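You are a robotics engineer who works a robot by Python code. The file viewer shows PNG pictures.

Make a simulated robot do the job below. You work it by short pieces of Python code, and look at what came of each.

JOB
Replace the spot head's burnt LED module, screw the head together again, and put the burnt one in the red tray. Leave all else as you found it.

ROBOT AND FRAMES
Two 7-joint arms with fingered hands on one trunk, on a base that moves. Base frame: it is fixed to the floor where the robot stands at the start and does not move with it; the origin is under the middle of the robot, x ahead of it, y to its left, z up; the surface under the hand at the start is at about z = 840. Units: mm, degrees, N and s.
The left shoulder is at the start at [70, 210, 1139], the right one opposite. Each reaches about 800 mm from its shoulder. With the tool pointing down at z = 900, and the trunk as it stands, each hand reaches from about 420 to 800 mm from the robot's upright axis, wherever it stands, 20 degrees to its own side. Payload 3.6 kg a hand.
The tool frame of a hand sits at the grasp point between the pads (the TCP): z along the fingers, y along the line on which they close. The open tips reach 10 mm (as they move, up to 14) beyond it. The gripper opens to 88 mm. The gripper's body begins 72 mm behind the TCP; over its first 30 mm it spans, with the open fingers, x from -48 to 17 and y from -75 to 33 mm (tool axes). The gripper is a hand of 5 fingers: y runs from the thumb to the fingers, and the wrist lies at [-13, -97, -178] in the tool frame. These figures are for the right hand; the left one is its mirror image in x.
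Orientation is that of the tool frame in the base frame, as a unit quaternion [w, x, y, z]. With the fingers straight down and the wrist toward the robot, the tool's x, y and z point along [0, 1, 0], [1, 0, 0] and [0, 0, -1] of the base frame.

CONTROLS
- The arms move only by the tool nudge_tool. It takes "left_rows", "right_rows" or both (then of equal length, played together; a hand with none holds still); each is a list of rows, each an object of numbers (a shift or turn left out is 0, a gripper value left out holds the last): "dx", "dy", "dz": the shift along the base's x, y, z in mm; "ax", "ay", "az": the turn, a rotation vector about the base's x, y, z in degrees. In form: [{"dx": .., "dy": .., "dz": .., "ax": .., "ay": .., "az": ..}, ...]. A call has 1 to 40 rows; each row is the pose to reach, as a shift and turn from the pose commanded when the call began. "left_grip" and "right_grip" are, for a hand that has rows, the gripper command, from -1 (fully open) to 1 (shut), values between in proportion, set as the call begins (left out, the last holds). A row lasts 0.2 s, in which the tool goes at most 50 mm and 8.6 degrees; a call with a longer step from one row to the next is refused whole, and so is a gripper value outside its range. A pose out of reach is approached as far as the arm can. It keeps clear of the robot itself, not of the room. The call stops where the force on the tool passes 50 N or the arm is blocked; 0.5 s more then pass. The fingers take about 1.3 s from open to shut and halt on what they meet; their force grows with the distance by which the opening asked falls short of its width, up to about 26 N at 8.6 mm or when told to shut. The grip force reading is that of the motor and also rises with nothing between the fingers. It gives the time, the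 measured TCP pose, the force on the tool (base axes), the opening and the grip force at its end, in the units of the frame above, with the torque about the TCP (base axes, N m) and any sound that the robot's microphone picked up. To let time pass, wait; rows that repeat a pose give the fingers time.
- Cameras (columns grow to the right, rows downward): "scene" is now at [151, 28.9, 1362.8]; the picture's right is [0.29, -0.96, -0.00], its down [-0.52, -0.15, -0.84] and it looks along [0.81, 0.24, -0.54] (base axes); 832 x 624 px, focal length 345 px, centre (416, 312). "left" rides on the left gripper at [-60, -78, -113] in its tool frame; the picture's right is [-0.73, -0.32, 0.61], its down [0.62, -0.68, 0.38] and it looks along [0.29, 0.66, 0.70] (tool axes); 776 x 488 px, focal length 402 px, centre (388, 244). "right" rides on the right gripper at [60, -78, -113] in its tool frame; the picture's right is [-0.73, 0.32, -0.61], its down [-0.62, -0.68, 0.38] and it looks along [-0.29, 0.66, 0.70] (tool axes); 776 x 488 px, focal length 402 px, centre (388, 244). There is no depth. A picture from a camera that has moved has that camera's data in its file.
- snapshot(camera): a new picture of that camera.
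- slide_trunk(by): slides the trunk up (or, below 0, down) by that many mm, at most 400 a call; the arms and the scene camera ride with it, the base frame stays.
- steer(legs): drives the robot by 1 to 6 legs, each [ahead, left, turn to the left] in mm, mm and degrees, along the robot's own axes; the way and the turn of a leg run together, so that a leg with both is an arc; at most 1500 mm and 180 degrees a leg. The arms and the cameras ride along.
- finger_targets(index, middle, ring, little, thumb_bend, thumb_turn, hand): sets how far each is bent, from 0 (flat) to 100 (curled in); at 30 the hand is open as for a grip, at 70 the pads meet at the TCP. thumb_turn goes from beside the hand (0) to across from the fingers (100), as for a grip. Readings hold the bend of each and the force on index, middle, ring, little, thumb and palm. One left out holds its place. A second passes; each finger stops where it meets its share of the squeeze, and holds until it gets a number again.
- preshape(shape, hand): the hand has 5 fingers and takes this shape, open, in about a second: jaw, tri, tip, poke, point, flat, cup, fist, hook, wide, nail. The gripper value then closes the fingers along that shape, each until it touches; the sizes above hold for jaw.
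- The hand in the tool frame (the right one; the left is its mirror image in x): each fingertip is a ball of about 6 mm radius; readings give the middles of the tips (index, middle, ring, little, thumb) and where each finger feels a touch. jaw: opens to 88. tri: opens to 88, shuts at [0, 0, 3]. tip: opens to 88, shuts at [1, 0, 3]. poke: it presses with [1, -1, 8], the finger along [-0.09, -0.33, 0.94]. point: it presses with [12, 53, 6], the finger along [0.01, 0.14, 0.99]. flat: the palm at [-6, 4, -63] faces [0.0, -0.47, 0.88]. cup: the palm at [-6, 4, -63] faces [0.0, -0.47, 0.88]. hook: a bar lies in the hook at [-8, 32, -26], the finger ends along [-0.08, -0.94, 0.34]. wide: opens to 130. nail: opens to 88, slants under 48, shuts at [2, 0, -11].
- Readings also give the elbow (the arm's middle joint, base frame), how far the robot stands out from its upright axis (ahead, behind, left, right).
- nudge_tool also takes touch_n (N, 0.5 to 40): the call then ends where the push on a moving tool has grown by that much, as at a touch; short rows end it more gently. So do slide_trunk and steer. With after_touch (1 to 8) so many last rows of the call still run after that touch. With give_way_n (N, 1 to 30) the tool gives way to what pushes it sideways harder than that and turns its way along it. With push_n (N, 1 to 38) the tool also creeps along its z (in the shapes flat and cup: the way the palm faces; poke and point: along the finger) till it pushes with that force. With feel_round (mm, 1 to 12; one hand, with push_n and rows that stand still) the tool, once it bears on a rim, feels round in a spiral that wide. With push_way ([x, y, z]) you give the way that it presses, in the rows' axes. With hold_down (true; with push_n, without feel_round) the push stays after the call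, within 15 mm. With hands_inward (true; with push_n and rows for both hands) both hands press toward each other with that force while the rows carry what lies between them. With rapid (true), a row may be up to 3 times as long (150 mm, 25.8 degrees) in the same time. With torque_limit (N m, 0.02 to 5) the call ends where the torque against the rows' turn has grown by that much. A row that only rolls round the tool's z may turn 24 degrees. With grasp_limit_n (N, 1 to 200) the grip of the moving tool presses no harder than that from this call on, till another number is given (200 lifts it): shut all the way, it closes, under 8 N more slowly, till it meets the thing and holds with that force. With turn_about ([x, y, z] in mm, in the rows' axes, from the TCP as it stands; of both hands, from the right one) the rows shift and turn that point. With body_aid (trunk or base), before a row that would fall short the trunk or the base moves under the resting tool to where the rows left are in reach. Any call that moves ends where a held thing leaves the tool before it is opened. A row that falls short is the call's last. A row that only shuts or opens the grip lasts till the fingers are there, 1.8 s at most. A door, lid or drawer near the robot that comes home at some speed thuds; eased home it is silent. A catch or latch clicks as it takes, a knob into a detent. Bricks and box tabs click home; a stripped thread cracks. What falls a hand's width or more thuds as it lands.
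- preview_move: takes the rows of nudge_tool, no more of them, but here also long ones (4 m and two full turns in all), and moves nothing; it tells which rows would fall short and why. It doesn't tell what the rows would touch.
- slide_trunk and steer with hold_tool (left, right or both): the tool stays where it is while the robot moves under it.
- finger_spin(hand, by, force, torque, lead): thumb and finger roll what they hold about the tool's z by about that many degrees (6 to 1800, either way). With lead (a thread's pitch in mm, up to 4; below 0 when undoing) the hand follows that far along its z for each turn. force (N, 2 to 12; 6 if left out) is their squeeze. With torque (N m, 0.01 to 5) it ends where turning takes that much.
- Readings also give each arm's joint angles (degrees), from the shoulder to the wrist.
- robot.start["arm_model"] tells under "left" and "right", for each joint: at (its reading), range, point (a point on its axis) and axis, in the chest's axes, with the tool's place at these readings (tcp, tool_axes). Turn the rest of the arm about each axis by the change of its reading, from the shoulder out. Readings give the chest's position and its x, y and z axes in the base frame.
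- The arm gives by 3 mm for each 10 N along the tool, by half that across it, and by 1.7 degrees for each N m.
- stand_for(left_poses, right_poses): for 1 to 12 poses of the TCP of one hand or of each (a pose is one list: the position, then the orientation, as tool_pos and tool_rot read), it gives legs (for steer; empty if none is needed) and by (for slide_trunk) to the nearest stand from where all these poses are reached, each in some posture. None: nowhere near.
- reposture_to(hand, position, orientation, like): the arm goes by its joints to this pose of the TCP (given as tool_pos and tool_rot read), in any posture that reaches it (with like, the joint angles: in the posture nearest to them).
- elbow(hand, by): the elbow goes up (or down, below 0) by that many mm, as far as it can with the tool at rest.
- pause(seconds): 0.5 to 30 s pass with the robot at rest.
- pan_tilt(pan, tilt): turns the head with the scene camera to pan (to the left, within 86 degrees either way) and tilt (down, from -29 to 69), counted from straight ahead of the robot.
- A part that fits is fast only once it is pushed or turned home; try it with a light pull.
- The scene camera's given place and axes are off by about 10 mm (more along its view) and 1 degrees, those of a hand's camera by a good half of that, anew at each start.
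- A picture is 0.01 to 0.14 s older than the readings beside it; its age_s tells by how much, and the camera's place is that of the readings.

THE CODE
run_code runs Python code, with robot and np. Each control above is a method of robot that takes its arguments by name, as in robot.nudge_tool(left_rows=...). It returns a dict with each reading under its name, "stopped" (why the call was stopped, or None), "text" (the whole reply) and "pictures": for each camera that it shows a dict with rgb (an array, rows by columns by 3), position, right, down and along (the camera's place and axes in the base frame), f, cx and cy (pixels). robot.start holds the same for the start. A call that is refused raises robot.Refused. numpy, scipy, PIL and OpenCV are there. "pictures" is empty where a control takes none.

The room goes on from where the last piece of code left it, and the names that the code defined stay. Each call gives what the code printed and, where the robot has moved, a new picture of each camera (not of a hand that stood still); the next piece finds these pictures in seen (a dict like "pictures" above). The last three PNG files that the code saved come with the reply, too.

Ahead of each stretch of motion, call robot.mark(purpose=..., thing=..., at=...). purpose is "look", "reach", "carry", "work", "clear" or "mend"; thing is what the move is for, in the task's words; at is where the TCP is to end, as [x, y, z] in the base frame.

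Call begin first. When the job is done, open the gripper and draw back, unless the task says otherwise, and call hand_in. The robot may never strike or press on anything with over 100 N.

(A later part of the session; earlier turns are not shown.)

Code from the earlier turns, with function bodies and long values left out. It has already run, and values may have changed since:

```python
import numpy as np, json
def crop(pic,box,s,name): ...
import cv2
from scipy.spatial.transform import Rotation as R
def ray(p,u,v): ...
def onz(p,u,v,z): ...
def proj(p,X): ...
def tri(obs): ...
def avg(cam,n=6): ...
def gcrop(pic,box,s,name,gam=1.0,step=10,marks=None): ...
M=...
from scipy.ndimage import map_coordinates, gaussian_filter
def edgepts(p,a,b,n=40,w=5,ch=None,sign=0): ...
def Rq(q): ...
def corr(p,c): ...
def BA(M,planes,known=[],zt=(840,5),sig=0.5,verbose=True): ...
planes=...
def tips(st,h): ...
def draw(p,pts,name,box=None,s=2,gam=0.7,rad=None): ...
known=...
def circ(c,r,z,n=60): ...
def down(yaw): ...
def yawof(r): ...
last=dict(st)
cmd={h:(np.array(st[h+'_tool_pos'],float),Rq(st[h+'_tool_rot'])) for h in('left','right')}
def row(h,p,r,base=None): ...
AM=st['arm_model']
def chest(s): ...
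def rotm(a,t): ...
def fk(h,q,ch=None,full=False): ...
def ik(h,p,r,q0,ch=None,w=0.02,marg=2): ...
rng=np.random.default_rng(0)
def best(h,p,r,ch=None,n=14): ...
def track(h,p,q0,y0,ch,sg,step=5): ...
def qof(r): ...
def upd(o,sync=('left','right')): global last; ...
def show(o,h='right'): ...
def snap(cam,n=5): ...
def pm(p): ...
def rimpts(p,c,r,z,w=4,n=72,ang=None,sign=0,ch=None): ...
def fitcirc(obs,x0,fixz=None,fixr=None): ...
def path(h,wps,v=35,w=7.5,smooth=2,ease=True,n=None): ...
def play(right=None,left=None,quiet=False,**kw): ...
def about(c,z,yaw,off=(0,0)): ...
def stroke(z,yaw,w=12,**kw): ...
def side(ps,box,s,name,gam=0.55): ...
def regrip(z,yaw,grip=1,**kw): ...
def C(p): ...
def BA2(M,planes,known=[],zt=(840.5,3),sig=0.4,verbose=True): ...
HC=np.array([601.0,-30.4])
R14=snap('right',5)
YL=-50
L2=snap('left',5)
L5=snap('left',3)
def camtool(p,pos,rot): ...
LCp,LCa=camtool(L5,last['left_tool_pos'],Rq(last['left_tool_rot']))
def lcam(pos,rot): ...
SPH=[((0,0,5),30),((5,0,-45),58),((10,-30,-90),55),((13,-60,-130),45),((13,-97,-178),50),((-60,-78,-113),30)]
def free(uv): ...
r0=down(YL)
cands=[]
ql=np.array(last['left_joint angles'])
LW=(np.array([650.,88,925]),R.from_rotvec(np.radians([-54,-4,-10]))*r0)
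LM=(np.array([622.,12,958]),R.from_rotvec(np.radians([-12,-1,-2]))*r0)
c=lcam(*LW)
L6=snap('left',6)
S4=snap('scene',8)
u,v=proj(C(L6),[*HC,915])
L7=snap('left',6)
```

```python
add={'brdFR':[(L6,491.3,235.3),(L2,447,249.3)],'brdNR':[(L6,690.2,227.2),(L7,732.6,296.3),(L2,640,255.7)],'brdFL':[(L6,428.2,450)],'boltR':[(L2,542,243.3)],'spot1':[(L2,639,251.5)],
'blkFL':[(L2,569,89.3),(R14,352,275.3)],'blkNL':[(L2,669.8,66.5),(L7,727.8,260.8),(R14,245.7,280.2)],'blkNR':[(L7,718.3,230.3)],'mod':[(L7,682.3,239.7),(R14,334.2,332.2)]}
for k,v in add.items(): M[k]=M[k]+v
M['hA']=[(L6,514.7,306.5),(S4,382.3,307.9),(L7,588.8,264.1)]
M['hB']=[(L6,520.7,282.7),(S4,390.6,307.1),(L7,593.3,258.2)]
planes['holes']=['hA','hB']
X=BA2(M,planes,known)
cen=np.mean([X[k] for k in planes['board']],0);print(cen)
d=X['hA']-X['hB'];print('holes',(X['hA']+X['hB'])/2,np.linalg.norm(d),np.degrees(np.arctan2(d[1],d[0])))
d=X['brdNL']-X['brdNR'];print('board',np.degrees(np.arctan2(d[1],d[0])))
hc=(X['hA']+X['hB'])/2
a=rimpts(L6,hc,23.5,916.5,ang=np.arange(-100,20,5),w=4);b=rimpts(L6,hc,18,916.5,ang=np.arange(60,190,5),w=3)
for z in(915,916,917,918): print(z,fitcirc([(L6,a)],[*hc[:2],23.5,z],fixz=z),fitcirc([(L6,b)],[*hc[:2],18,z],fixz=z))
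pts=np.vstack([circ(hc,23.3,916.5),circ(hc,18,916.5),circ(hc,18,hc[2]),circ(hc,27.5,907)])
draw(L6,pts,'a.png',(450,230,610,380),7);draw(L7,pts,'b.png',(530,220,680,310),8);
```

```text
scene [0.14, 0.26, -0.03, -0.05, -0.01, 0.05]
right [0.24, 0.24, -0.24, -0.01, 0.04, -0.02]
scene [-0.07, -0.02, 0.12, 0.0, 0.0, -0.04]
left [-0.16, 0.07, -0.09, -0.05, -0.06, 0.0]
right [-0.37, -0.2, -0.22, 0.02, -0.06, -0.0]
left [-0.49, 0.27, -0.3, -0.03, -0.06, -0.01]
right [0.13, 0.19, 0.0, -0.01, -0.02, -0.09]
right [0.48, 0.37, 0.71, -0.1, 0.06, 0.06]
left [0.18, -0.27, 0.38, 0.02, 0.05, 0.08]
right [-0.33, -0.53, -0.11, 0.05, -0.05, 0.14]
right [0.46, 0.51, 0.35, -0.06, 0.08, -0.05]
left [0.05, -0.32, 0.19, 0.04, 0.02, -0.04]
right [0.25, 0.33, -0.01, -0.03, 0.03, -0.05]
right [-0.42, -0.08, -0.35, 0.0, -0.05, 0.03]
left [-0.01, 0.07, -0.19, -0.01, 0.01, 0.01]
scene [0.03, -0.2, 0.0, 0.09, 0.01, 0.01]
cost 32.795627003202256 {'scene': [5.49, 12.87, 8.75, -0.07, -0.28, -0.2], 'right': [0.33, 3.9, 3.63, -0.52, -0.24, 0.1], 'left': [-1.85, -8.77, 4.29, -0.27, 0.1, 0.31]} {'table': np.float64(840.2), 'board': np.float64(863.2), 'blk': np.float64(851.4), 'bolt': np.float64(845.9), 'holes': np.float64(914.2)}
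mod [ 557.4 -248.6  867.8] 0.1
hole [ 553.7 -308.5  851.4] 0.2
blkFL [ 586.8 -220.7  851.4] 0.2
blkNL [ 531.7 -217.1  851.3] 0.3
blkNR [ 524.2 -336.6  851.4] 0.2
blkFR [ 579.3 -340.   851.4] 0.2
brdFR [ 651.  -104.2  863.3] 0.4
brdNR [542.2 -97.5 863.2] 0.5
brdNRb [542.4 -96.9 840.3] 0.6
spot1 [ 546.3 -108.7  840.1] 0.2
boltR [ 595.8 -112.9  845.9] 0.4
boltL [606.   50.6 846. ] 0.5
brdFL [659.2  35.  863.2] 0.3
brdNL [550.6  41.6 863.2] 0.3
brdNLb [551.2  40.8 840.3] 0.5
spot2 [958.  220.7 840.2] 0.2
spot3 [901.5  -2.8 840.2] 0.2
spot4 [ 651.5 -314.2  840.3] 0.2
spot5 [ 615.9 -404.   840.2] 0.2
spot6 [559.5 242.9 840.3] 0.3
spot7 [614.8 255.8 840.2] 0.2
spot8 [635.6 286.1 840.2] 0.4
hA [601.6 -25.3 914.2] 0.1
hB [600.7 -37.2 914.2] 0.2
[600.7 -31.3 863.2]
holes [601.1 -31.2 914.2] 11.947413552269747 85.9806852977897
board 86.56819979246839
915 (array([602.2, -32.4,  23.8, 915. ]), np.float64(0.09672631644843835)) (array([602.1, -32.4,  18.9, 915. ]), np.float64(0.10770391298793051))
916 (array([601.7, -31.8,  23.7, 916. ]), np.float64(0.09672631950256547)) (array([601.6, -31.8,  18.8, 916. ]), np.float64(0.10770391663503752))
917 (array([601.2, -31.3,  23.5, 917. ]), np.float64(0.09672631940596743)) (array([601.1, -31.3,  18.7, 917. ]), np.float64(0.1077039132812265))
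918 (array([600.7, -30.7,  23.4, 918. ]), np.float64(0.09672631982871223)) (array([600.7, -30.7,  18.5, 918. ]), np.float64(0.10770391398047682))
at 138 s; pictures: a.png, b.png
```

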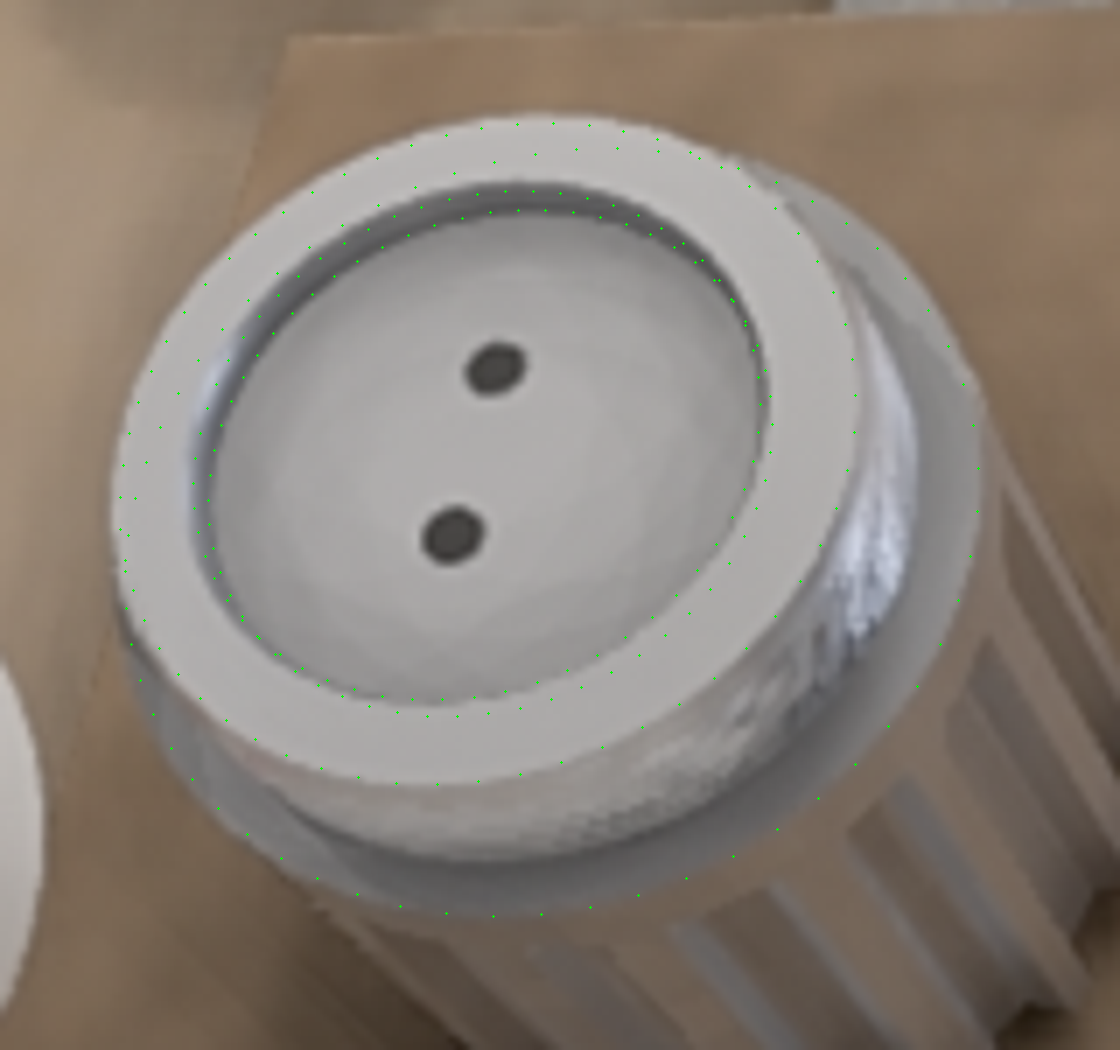

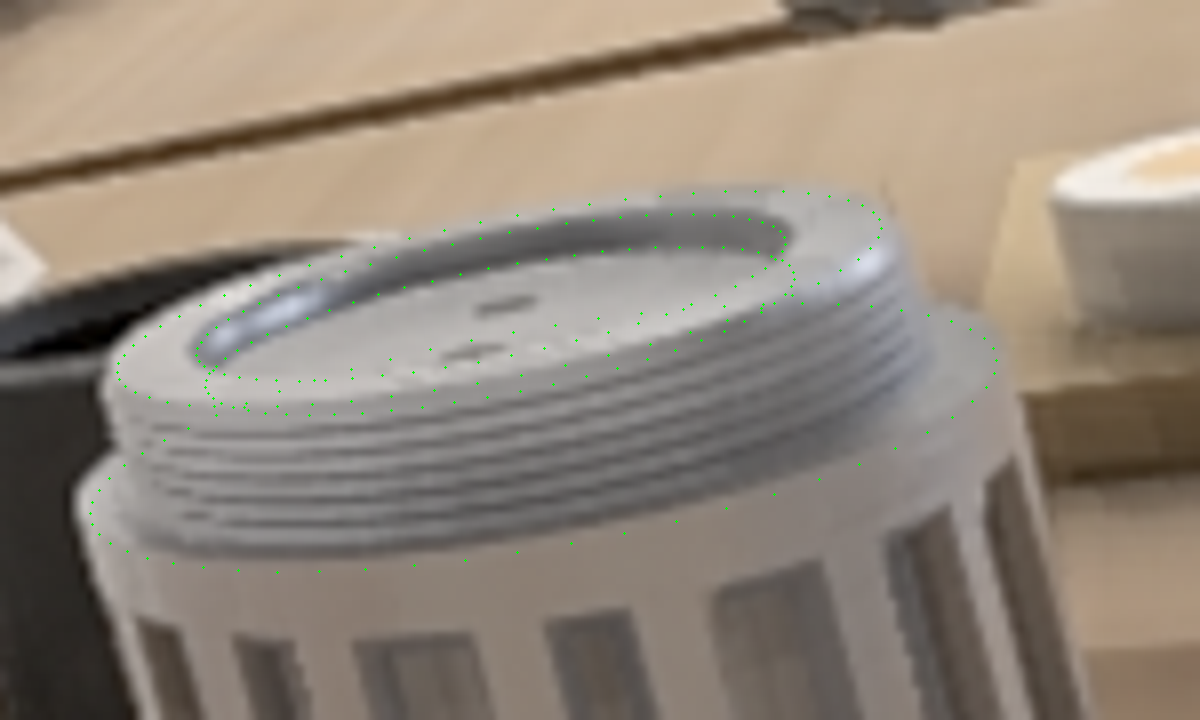

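```python
NM=X['mod'][:2].copy()
robot.mark(purpose='reach',thing="the new LED module",at=[*NM,867.5])
g=([NM[0],NM[1]-0.5,867.7],down(45))
o=play(right=path('right',[g],v=12,smooth=1)+[g],right_grip=-0.2)
R15=snap('right',4)
def yellowc(p,box):
    im=np.asarray(p['rgb'],float)[box[1]:box[3],box[0]:box[2]];s=(im[...,0]-im[...,2])/(im[...,0]+im[...,2]+1)
    m=np.clip((s-0.25)/0.25,0,1);n,lab=cv2.connectedComponents((m>0.05).astype(np.uint8));k=1+np.argmax([(m*(lab==i)).sum()/1 for i in range(1,n)]);m=m*(lab==k)
    yy,xx=np.mgrid[box[1]:box[3],box[0]:box[2]];return (m*(xx+.5)).sum()/m.sum(),(m*(yy+.5)).sum()/m.sum(),m.sum()
draw(R15,np.vstack([circ(NM,17.2,867.6),circ(NM,17.2,851.4),circ(NM,8.6,867.8)]),'a.png',(280,220,480,420),5,0.8);
```

```text
right t 139.0 stop None pos [556.2, -247.7, 867.4] yaw 45.0 tilt [-0.1  0.4] F [0.0, -0.3, -0.1] M [-0.04, 0.01, 0.05] w 53.4 ff [0.1, 0.0, 0.0, 0.0, 0.1, 0.0] q [104.0, 82.4, -124.1, 128.8, 76.1, -36.0, 3.9]
   target [ 557.4 -249.1  867.7] err 1.9
   >> ["right joints allow a turn about the tool's z of: [140.0, -150.0]"]
at 139 s; pictures: scene, right, a.png
```

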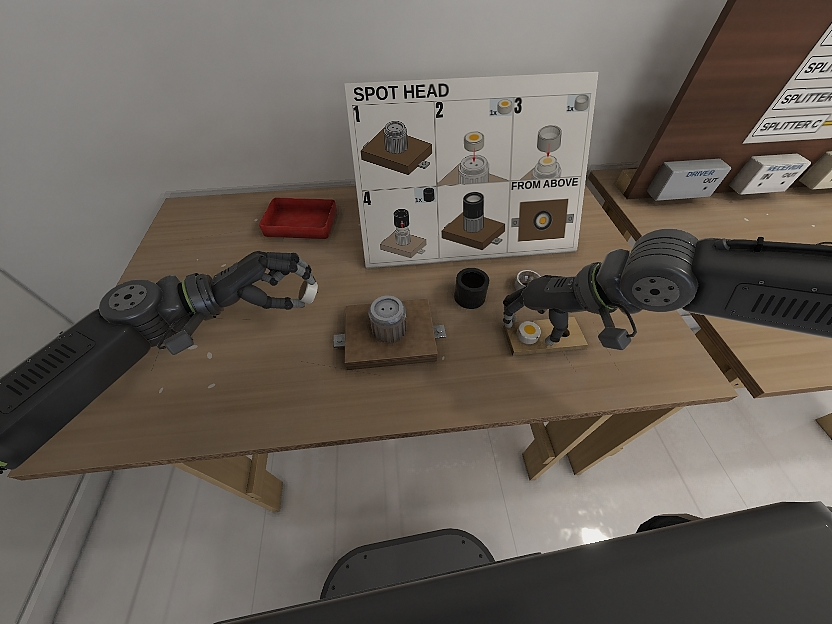

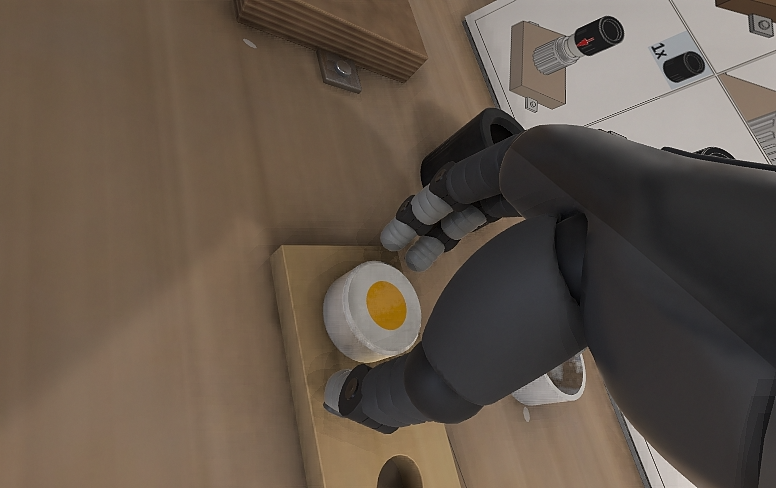

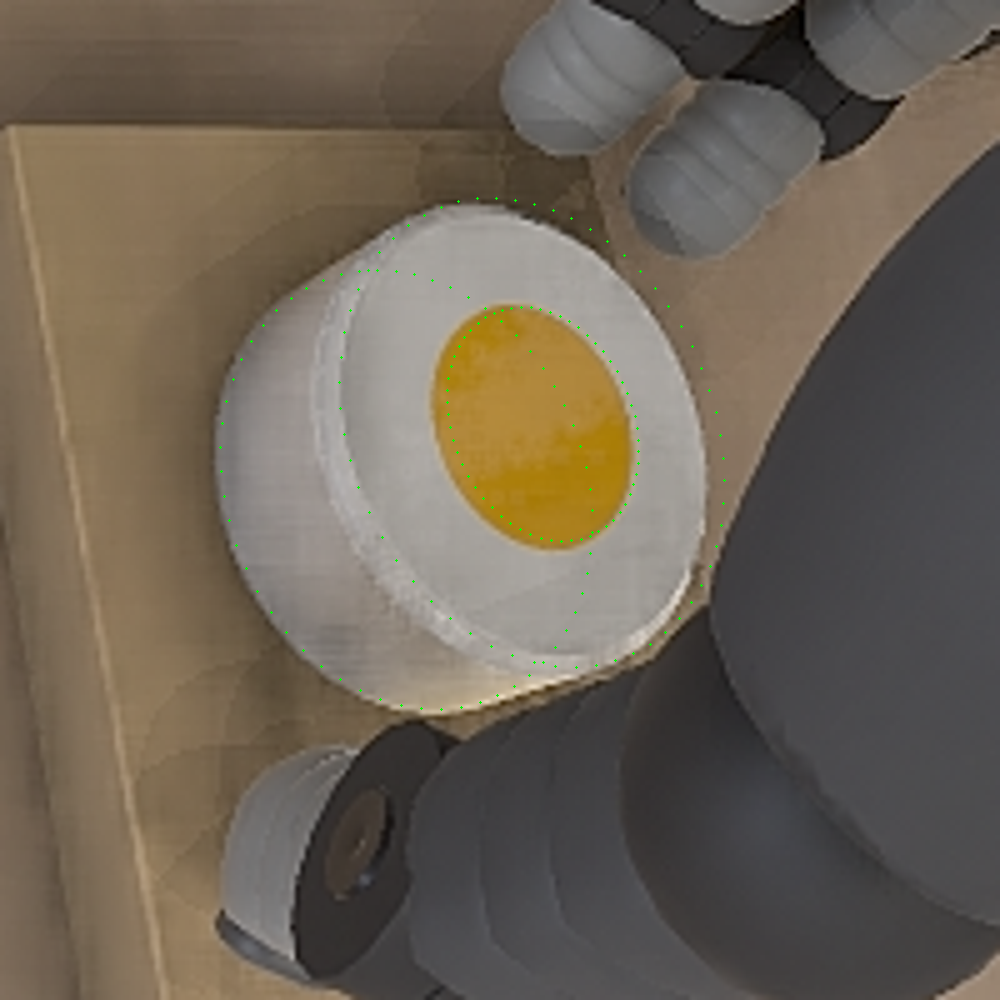

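```python
g=([NM[0]+0.3,NM[1]-0.5,867.5],down(45))
o=play(right=[g]*6,right_grip=1,grasp_limit_n=200)
print(o['right_fingertips'],o['right_touch'],o.get('right_mean force'))
R16=snap('right',4)
if o['right_finger forces'][4]>15 and min(o['right_finger forces'][:2])>4:
    robot.mark(purpose='carry',thing="the new LED module",at=[*HC,931])
    o=play(right=path('right',[([g[0][0],g[0][1],895],down(45))],v=7,smooth=1))
    print(o['right_fingertips'],o['right_touch'])
    R17=snap('right',4);side([R16,R17],(300,230,450,390),5,'a.png',0.8)
```

```text
right t 141.1 stop None pos [556.3, -247.7, 867.3] yaw 45.0 tilt [-0.1  0.4] F [0.3, -0.9, -0.3] M [0.01, 0.0, 0.0] w 23.0 ff [13.1, 13.3, 0.1, 0.0, 25.3, 0.0] q [104.0, 82.4, -124.1, 128.8, 76.1, -36.0, 3.9]
   target [ 557.7 -249.1  867.5] err 2.0
   >> ["right joints allow a turn about the tool's z of: [140.0, -150.0]"]
[[7.0, 18.7, 2.5], [-8.1, 17.9, 4.0], [-20.4, -7.1, -52.1], [-29.8, -7.2, -57.1], [0.8, -21.0, 1.7]] [[5.4, 15.8, 3.4], [-7.1, 15.3, 3.3], None, None, [0.8, -17.0, 1.8]] [-0.14, 0.09, -0.14]
right t 142.5 stop None pos [558.1, -249.4, 894.1] yaw 45.0 tilt [0.  0.4] F [-0.3, -0.3, -0.2] M [-0.01, 0.0, 0.01] w 23.0 ff [13.0, 13.3, 0.0, 0.0, 25.2, 0.0] q [106.7, 84.0, -121.0, 130.1, 80.7, -40.6, 2.1]
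   target [ 557.7 -249.1  895. ] err 1.0
   >> ["right joints allow a turn about the tool's z of: [140.0, -120.0]"]
[[7.0, 18.7, 2.5], [-8.1, 17.9, 4.0], [-21.1, -4.5, -55.6], [-31.4, -5.2, -58.4], [0.8, -21.0, 1.7]] [[5.7, 16.1, 2.8], [-6.7, 15.2, 3.3], None, None, [0.8, -17.1, 2.5]]
at 142 s; pictures: scene, right, a.png
```

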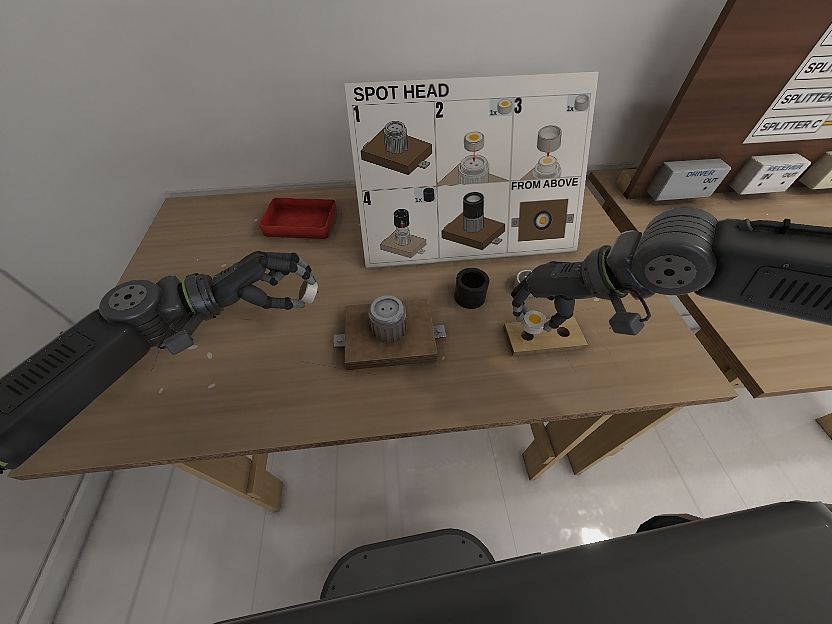

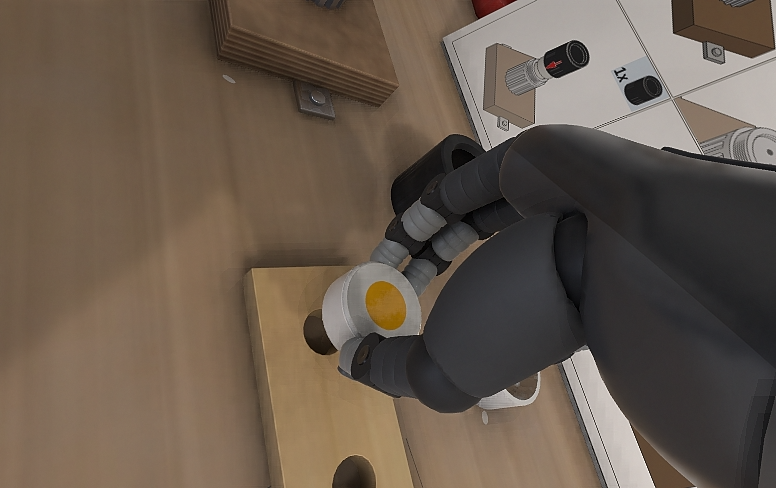

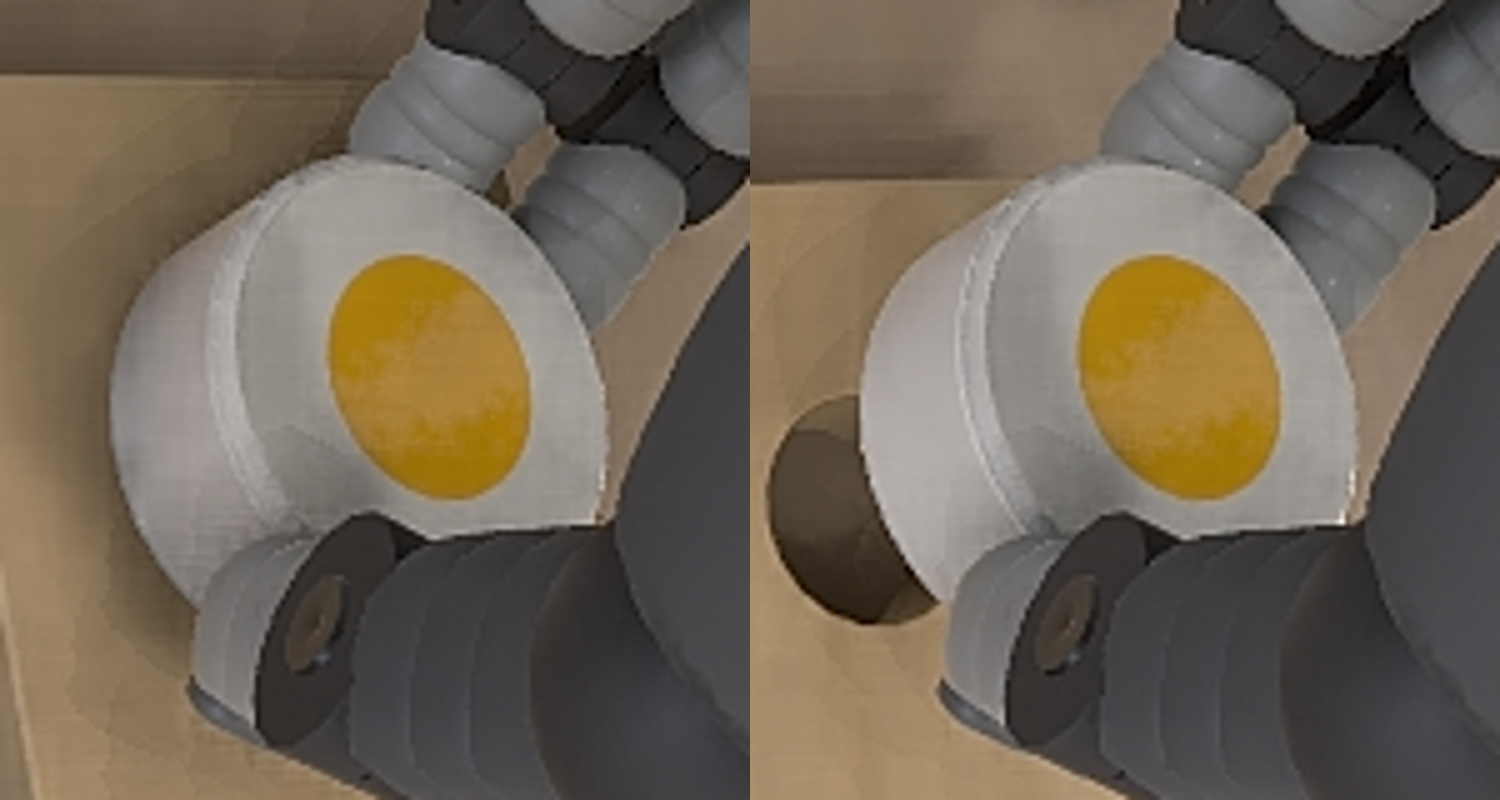

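```python
L8=snap('left',8)
u,v=proj(C(L8),np.array(last['right_tool_pos'])-[0,0,16]);gcrop(L8,(int(u)-35,int(v)-30,int(u)+35,int(v)+30),12,'b.png',0.9)
HC=np.array([601.0,-30.8])
o=play(right=path('right',[([572,-190,975],down(45)),([595,-70,1030],down(45)),([*HC,1030],down(45))],v=32))
L9=snap('left',10);R18=snap('right',5)
u,v=proj(C(L9),np.array(last['right_tool_pos'])-[0,0,16]);print(u,v);gcrop(L9,(int(u)-55,max(0,int(v)-45),int(u)+55,int(v)+45),10,'a.png',0.8)
u,v=proj(C(R18),[*HC,915]);gcrop(R18,(int(u)-70,int(v)-70,int(u)+70,int(v)+70),6,'c.png',0.8,10,[proj(C(R18),X['hA']),proj(C(R18),X['hB'])])
```

```text
right t 145.8 stop None pos [599.6, -29.7, 1030.3] yaw 45.1 tilt [-0.   0.3] F [0.3, -0.4, 0.1] M [0.01, 0.0, 0.0] w 23.0 ff [12.5, 14.0, 0.0, 0.0, 25.2, 0.1] q [115.1, 40.3, -103.2, 122.1, 83.3, -53.2, 43.1]
   target [ 601.   -30.8 1030. ] err 1.8
   >> ["right joints allow a turn about the tool's z of: [130.0, -100.0]"]
543.9541359060627 76.36020218770432
at 146 s; pictures: scene, right, b.png, a.png, c.png
```

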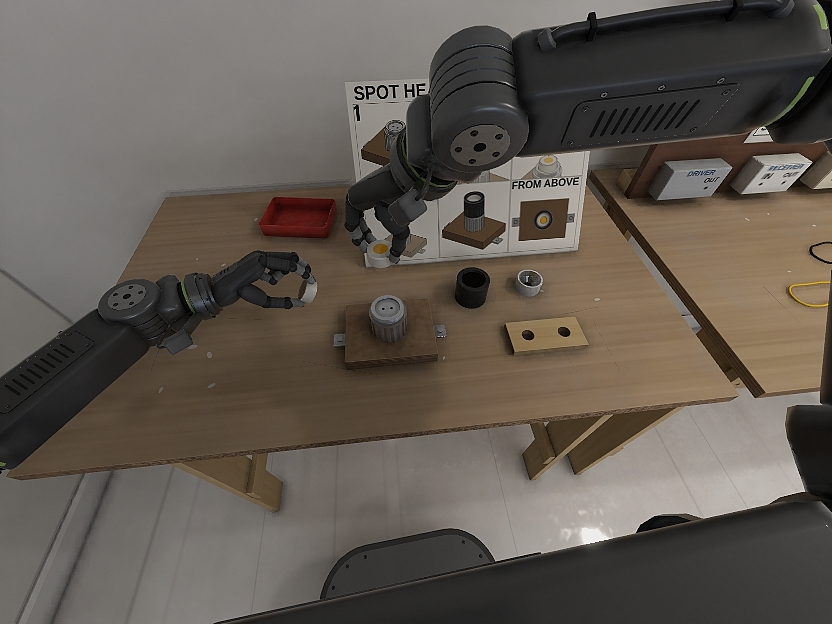

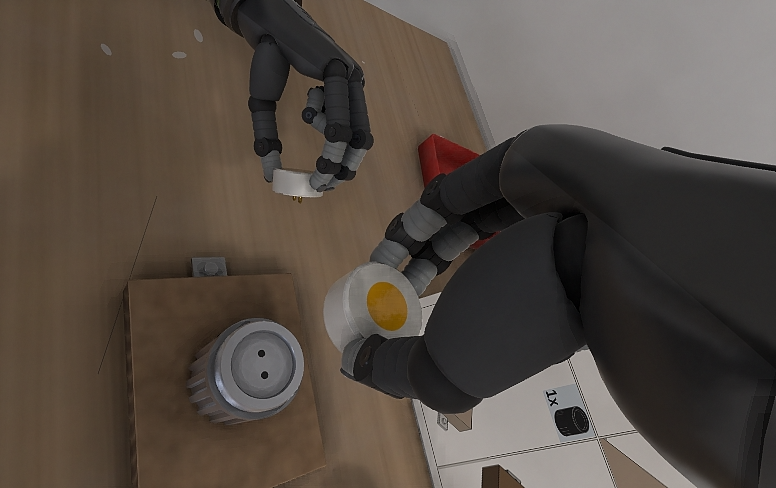

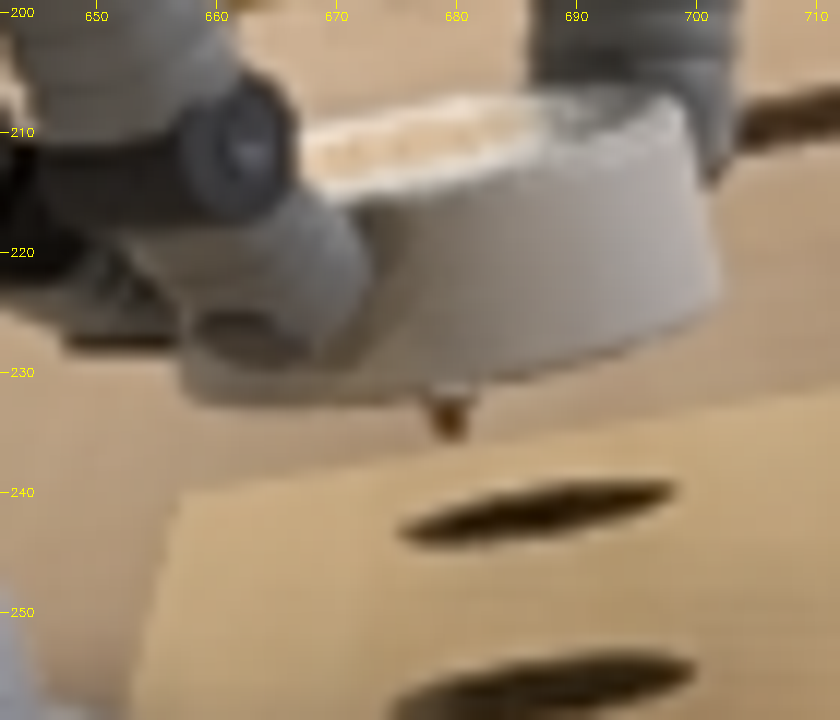

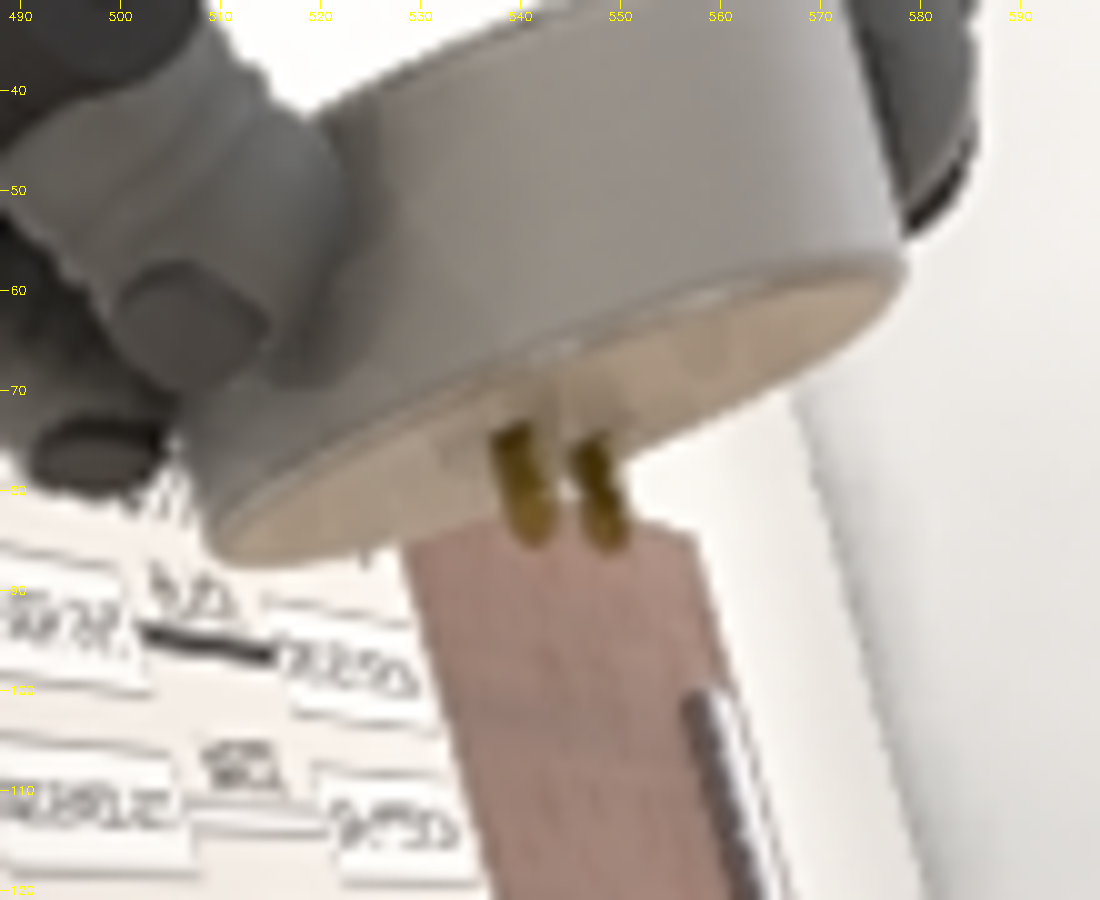

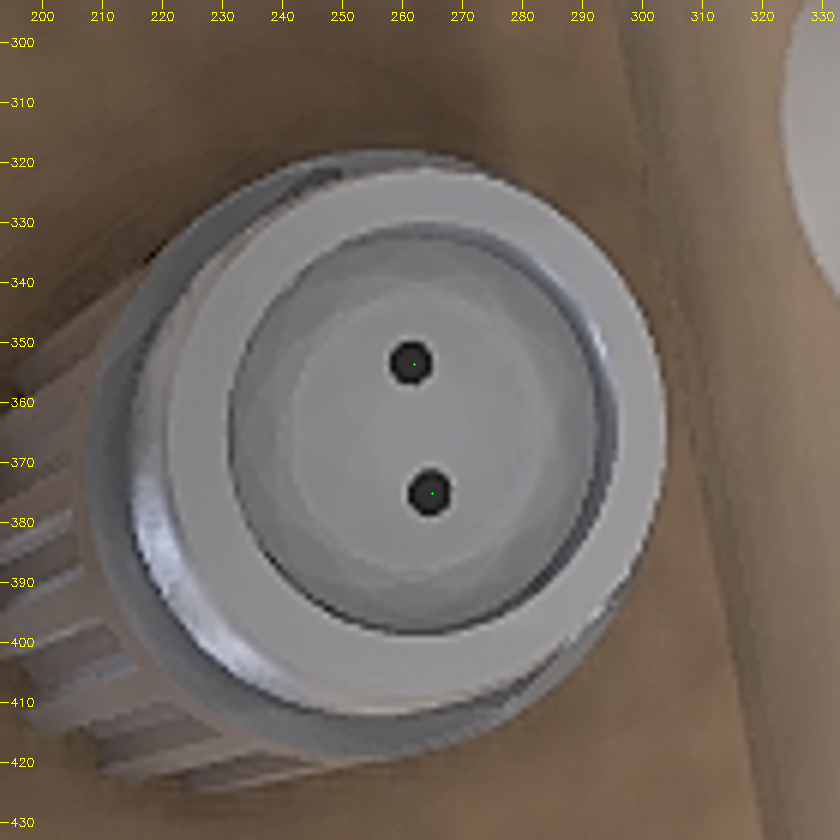

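```python
q=C(L9);T=np.array(last['right_tool_pos']);zb=T[2]-15.9
# lateral bearings of the two pins and of the module's sides
def bear(q,u,v): o,d=ray(q,u,v);return np.arctan2(d[1],d[0])
im=L9['rgb'];yel=(im[...,0]+im[...,1])/2-im[...,2]
res={}
for name,u0 in(('near',539.6),('far',547.3)):
    bs=[]
    for v in np.arange(76.5,83,1.0):
        uc=u0+(v-76)*0.2;us=np.arange(uc-3.4,uc+3.41,.1)
        pr=map_coordinates(im[...,2],[us*0+v-.5,us-.5],order=1);w=np.clip(np.percentile(pr,0)+35-pr,0,None);ucn=(w*us).sum()/w.sum()
        bs.append(bear(q,ucn,v))
    res[name]=np.median(bs);print(name,np.round(np.degrees(bs),3).tolist())
D=np.linalg.norm(T[:2]-q['position'][:2]);sep=(res['near']-res['far'])*D
los=np.degrees((res['near']+res['far'])/2)+180
print('lateral',sep,'los',los,'pin axis',los-np.degrees(np.arcsin(sep/12)))
mid=(res['near']+res['far'])/2;dT=T[:2]-q['position'][:2];print('lateral offset of pins from TCP',(mid-np.arctan2(dT[1],dT[0]))*D)
print(onz(q,539.3,74,zb),onz(q,547,75.7,zb))
th=np.radians(los-np.degrees(np.arcsin(sep/12)));e=np.array([np.cos(th),np.sin(th),0])*6
c0=np.array([T[0],T[1],zb])
draw(L9,np.vstack([circ(c0,17.2,zb)]+[[c0+s*e-[0,0,k]] for s in(1,-1) for k in range(0,7)]),'a.png',(490,30,600,110),10,0.8)
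# module centre in the tool frame from the right camera
def yel_c(p,c0,r=30):
    im=np.asarray(p['rgb'],float);s=(im[...,0]-im[...,2])/(im[...,0]+im[...,2]+1);yy,xx=np.mgrid[:im.shape[0],:im.shape[1]]
    m=np.clip((s-0.12)/0.2,0,1)*(np.hypot(xx-c0[0],yy-c0[1])<r);return (m*(xx+.5)).sum()/m.sum(),(m*(yy+.5)).sum()/m.sum(),m.sum()
u,v,A=yel_c(R18,(386,305),28);print(u,v,A)
RT=Rq(last['right_tool_rot']);qq=C(R18);o_,d_=ray(qq,u,v);ot=RT.inv().apply(o_-T);dt=RT.inv().apply(d_)
for z in(-1,-.5,0,.5,1): print(z,ot+dt*(z-ot[2])/dt[2])
print('holes by right cam',onz(qq,261.4,353.4,914.2),onz(qq,264.5,375.1,914.2))
```

```text
near [-80.546, -80.556, -80.567, -80.568, -80.534, -80.563, -80.569]
far [-81.382, -81.375, -81.361, -81.359, -81.394, -81.381, -81.351]
lateral 3.308003364062236 los 99.0308151080875 pin axis 83.0290513244224
lateral offset of pins from TCP 0.32259983737112374
[ 599.8  -20.  1014.4] [ 598.5  -31.8 1014.4]
387.10910730477417 306.31792143594134 1558.0098708099226
-1 [-0.7 -0.2 -1. ]
-0.5 [-0.9  0.1 -0.5]
0 [-1.2  0.5  0. ]
0.5 [-1.4  0.9  0.5]
1 [-1.7  1.2  1. ]
holes by right cam [601.2 -25.  914.2] [600.4 -37.  914.2]
at 146 s; pictures: a.png
```

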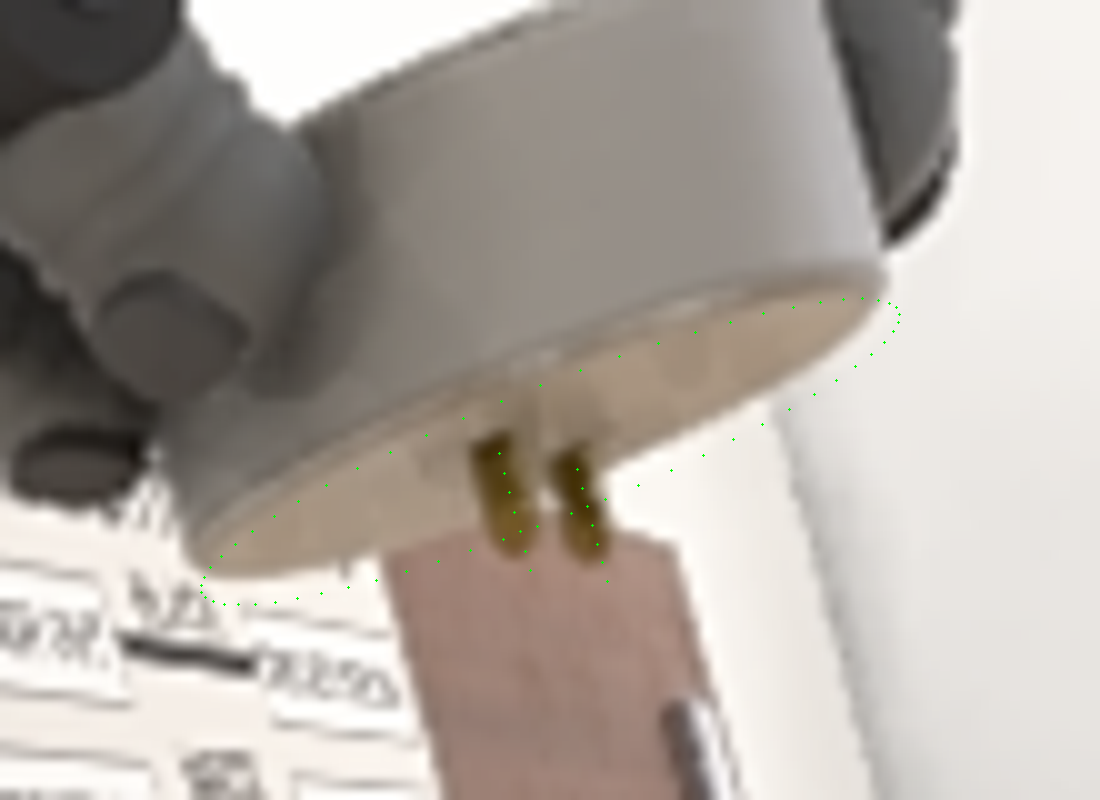

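```python
YM=48.2;MO=(-0.8,0.0);SC=np.array([600.9,-31.1])
g=about(SC,941.5,YM,MO);print(g[0])
o=play(right=path('right',[about(SC,960,YM,MO),g],v=22,smooth=2)+[g])
L10=snap('left',10);R19=snap('right',6);S5=snap('scene',6)
gcrop(L10,(535,200,655,290),10,'a.png',0.8,10,[proj(C(L10),X['hA']),proj(C(L10),X['hB'])])
draw(R19,np.vstack([circ(SC,23.5,917.2),circ(SC,18.6,917.2),circ(SC,28,907)]),'b.png',(250,230,450,420),6,0.8);
```

```text
[600.3 -30.6 941.5]
right t 147.7 stop None pos [599.0, -30.0, 941.3] yaw 47.9 tilt [-0.2  0.1] F [0.4, 1.0, -0.1] M [-0.02, 0.0, -0.01] w 23.0 ff [12.5, 14.2, 0.0, 0.0, 25.1, 0.1] q [105.6, 39.7, -110.0, 123.2, 67.9, -46.0, 46.7]
   target [600.3 -30.6 941.5] err 1.4
   >> ["right joints allow a turn about the tool's z of: [150.0, -120.0]"]
at 148 s; pictures: scene, right, a.png, b.png
```

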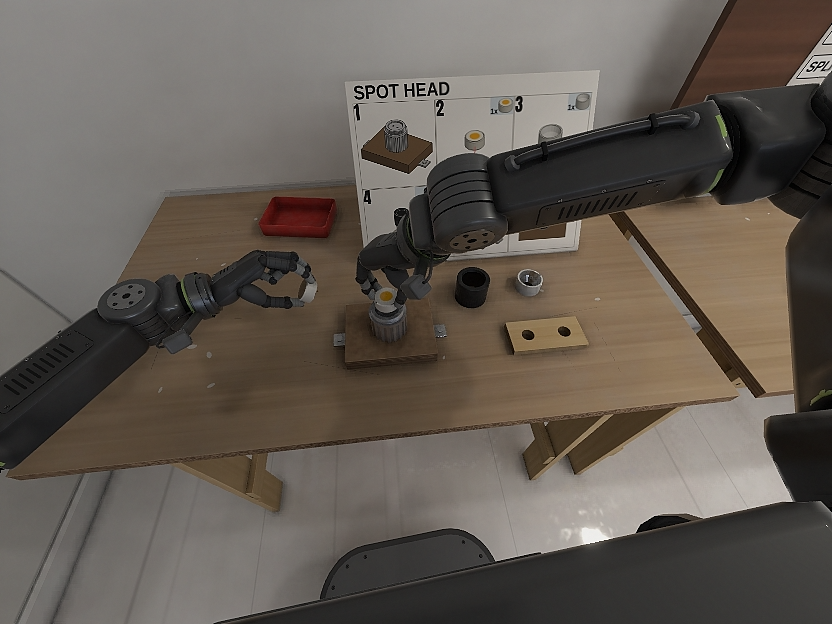

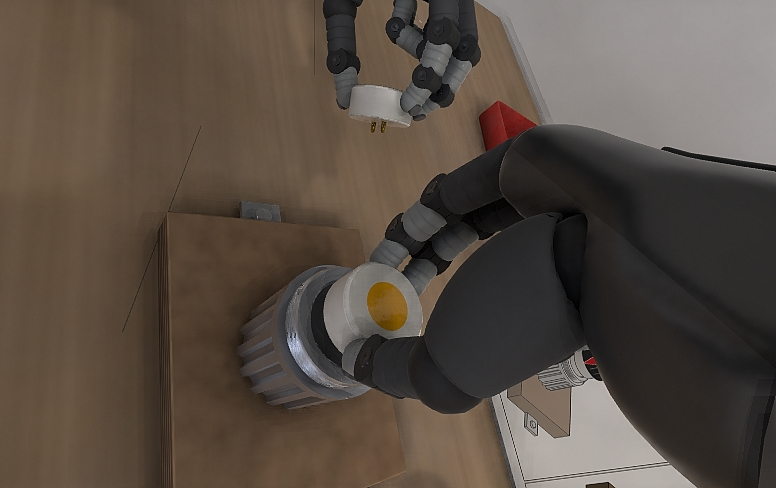

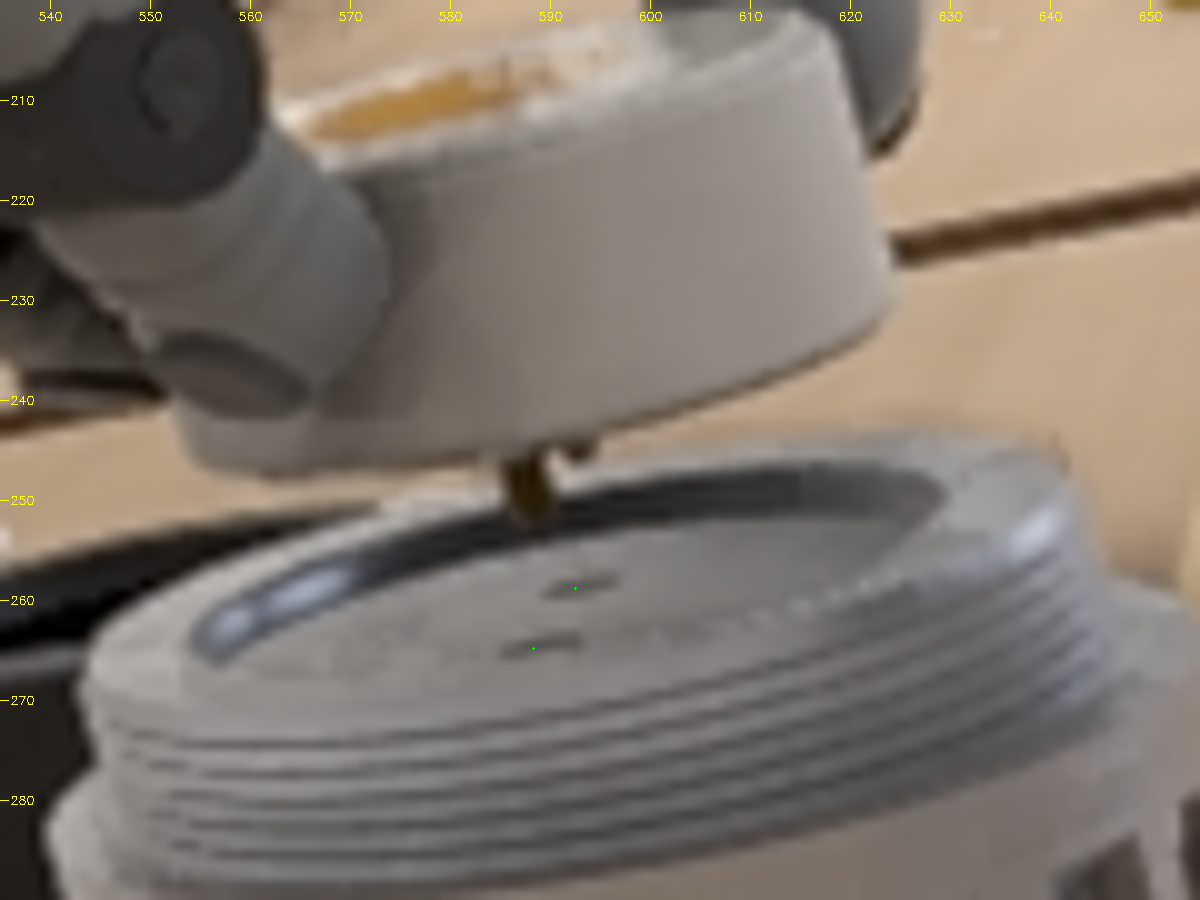

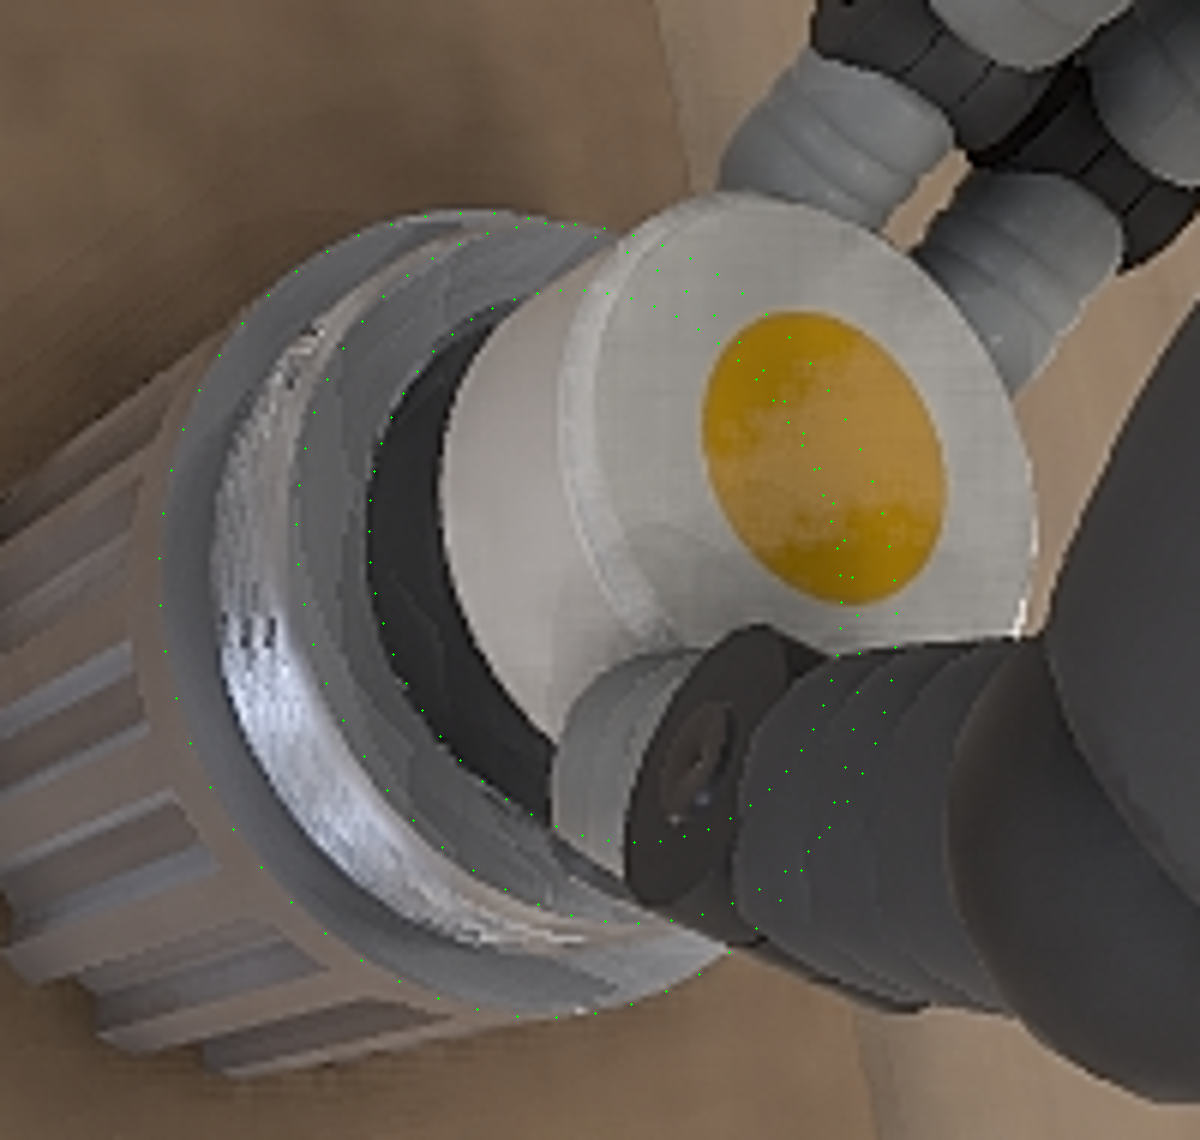

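```python
np.set_printoptions(precision=2,suppress=True)
q=C(L10);D=233
eL=np.mean([(bear(q,588,250)-bear(q,589,264.5))*D,(bear(q,592.7,245)-bear(q,593.2,258.5))*D])
print('left cam lateral (pin-hole)',(bear(q,588,250)-bear(q,589,264.5))*D,(bear(q,592.7,245)-bear(q,593.2,258.5))*D)
bL=bear(q,591,261);nL=np.array([-np.sin(bL),np.cos(bL)])
qq=C(R19);a=rimpts(R19,SC,18.6,917.2,ang=np.arange(105,235,4),w=3,sign=1);pc,e_=fitcirc([(R19,a)],[*SC,18.6,917.2],fixz=917.2,fixr=18.6);print('pocket',pc,e_,len(a))
a2=rimpts(R19,SC,28,907,ang=np.r_[np.arange(70,110,4),np.arange(270,300,4)],w=3);print(fitcirc([(R19,a2)],[*SC,28,907],fixz=907.5))
u,v,A=yel_c(R19,(386,305),28);o_,d_=ray(qq,u,v);bR=np.arctan2(d_[1],d_[0]);nR=np.array([-np.sin(bR),np.cos(bR)]);eR=(o_[:2]-pc[:2])@nR
print('right cam lateral',eR,nR,nL,'yellow at top z',[onz(qq,u,v,z) for z in(941,942,943)])
err=np.linalg.solve(np.array([nL,nR]),[eL,eR]);print('module minus socket',err)
```

```text
left cam lateral (pin-hole) -1.340010517668947 -1.4240780570330256
pocket [600.63 -31.09  18.6  917.2 ] 0.3698197080946753 33
(array([600.97, -30.94,  27.96, 907.  ]), np.float64(0.13351580927122364))
right cam lateral 0.20696522459357947 [-0.22  0.98] [0.99 0.16] yellow at top z [array([600.05, -31.01, 941.  ]), array([599.2, -31.2, 942. ]), array([598.35, -31.39, 943.  ])]
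module minus socket [-1.38 -0.1 ]
at 148 s; pictures: none, as the robot has not moved
```

```python
p0=cmd['right'][0]+[1.4,0.1,0];rM=down(YM+0.2)
robot.mark(purpose='carry',thing="the new LED module",at=[*SC,930])
o=play(right=[(p0+[0,0,-1],rM),(p0+[0,0,-2.5],rM)]+[(p0+[0,0,-k],rM) for k in np.arange(3.5,14,1.0)],touch_n=4)
L11=snap('left',8);R20=snap('right',4)
gcrop(L11,(535,200,655,290),10,'a.png',0.8,10,[proj(C(L10),X['hA']),proj(C(L10),X['hB'])])
draw(R20,[],'b.png',(250,230,450,420),5,0.8);
```

```text
right t 150.4 stop stopped in row 11 (right hand): the force on the tool changed by as much as was asked; the commanded pose now lies on the row's line, as far along as the tool got pos [601.8, -28.7, 932.1] yaw 48.3 tilt [-0.2  0.2] F [0.6, 0.6, -0.5] M [0.02, 0.0, 0.04] w 22.7 ff [13.6, 12.9, 0.0, 0.0, 25.5, 0.0] q [104.4, 39.5, -110.3, 122.5, 67.0, -45.4, 46.0]
   target [601.7 -30.5 928. ] err 4.5
   >> ["right joints allow a turn about the tool's z of: [150.0, -120.0]", "stopped in row 11 (right hand): the force on the tool changed by as much as was asked; the commanded pose now lies on the row's line, as far along as the tool got"]
at 150 s; pictures: scene, right, a.png, b.png
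```

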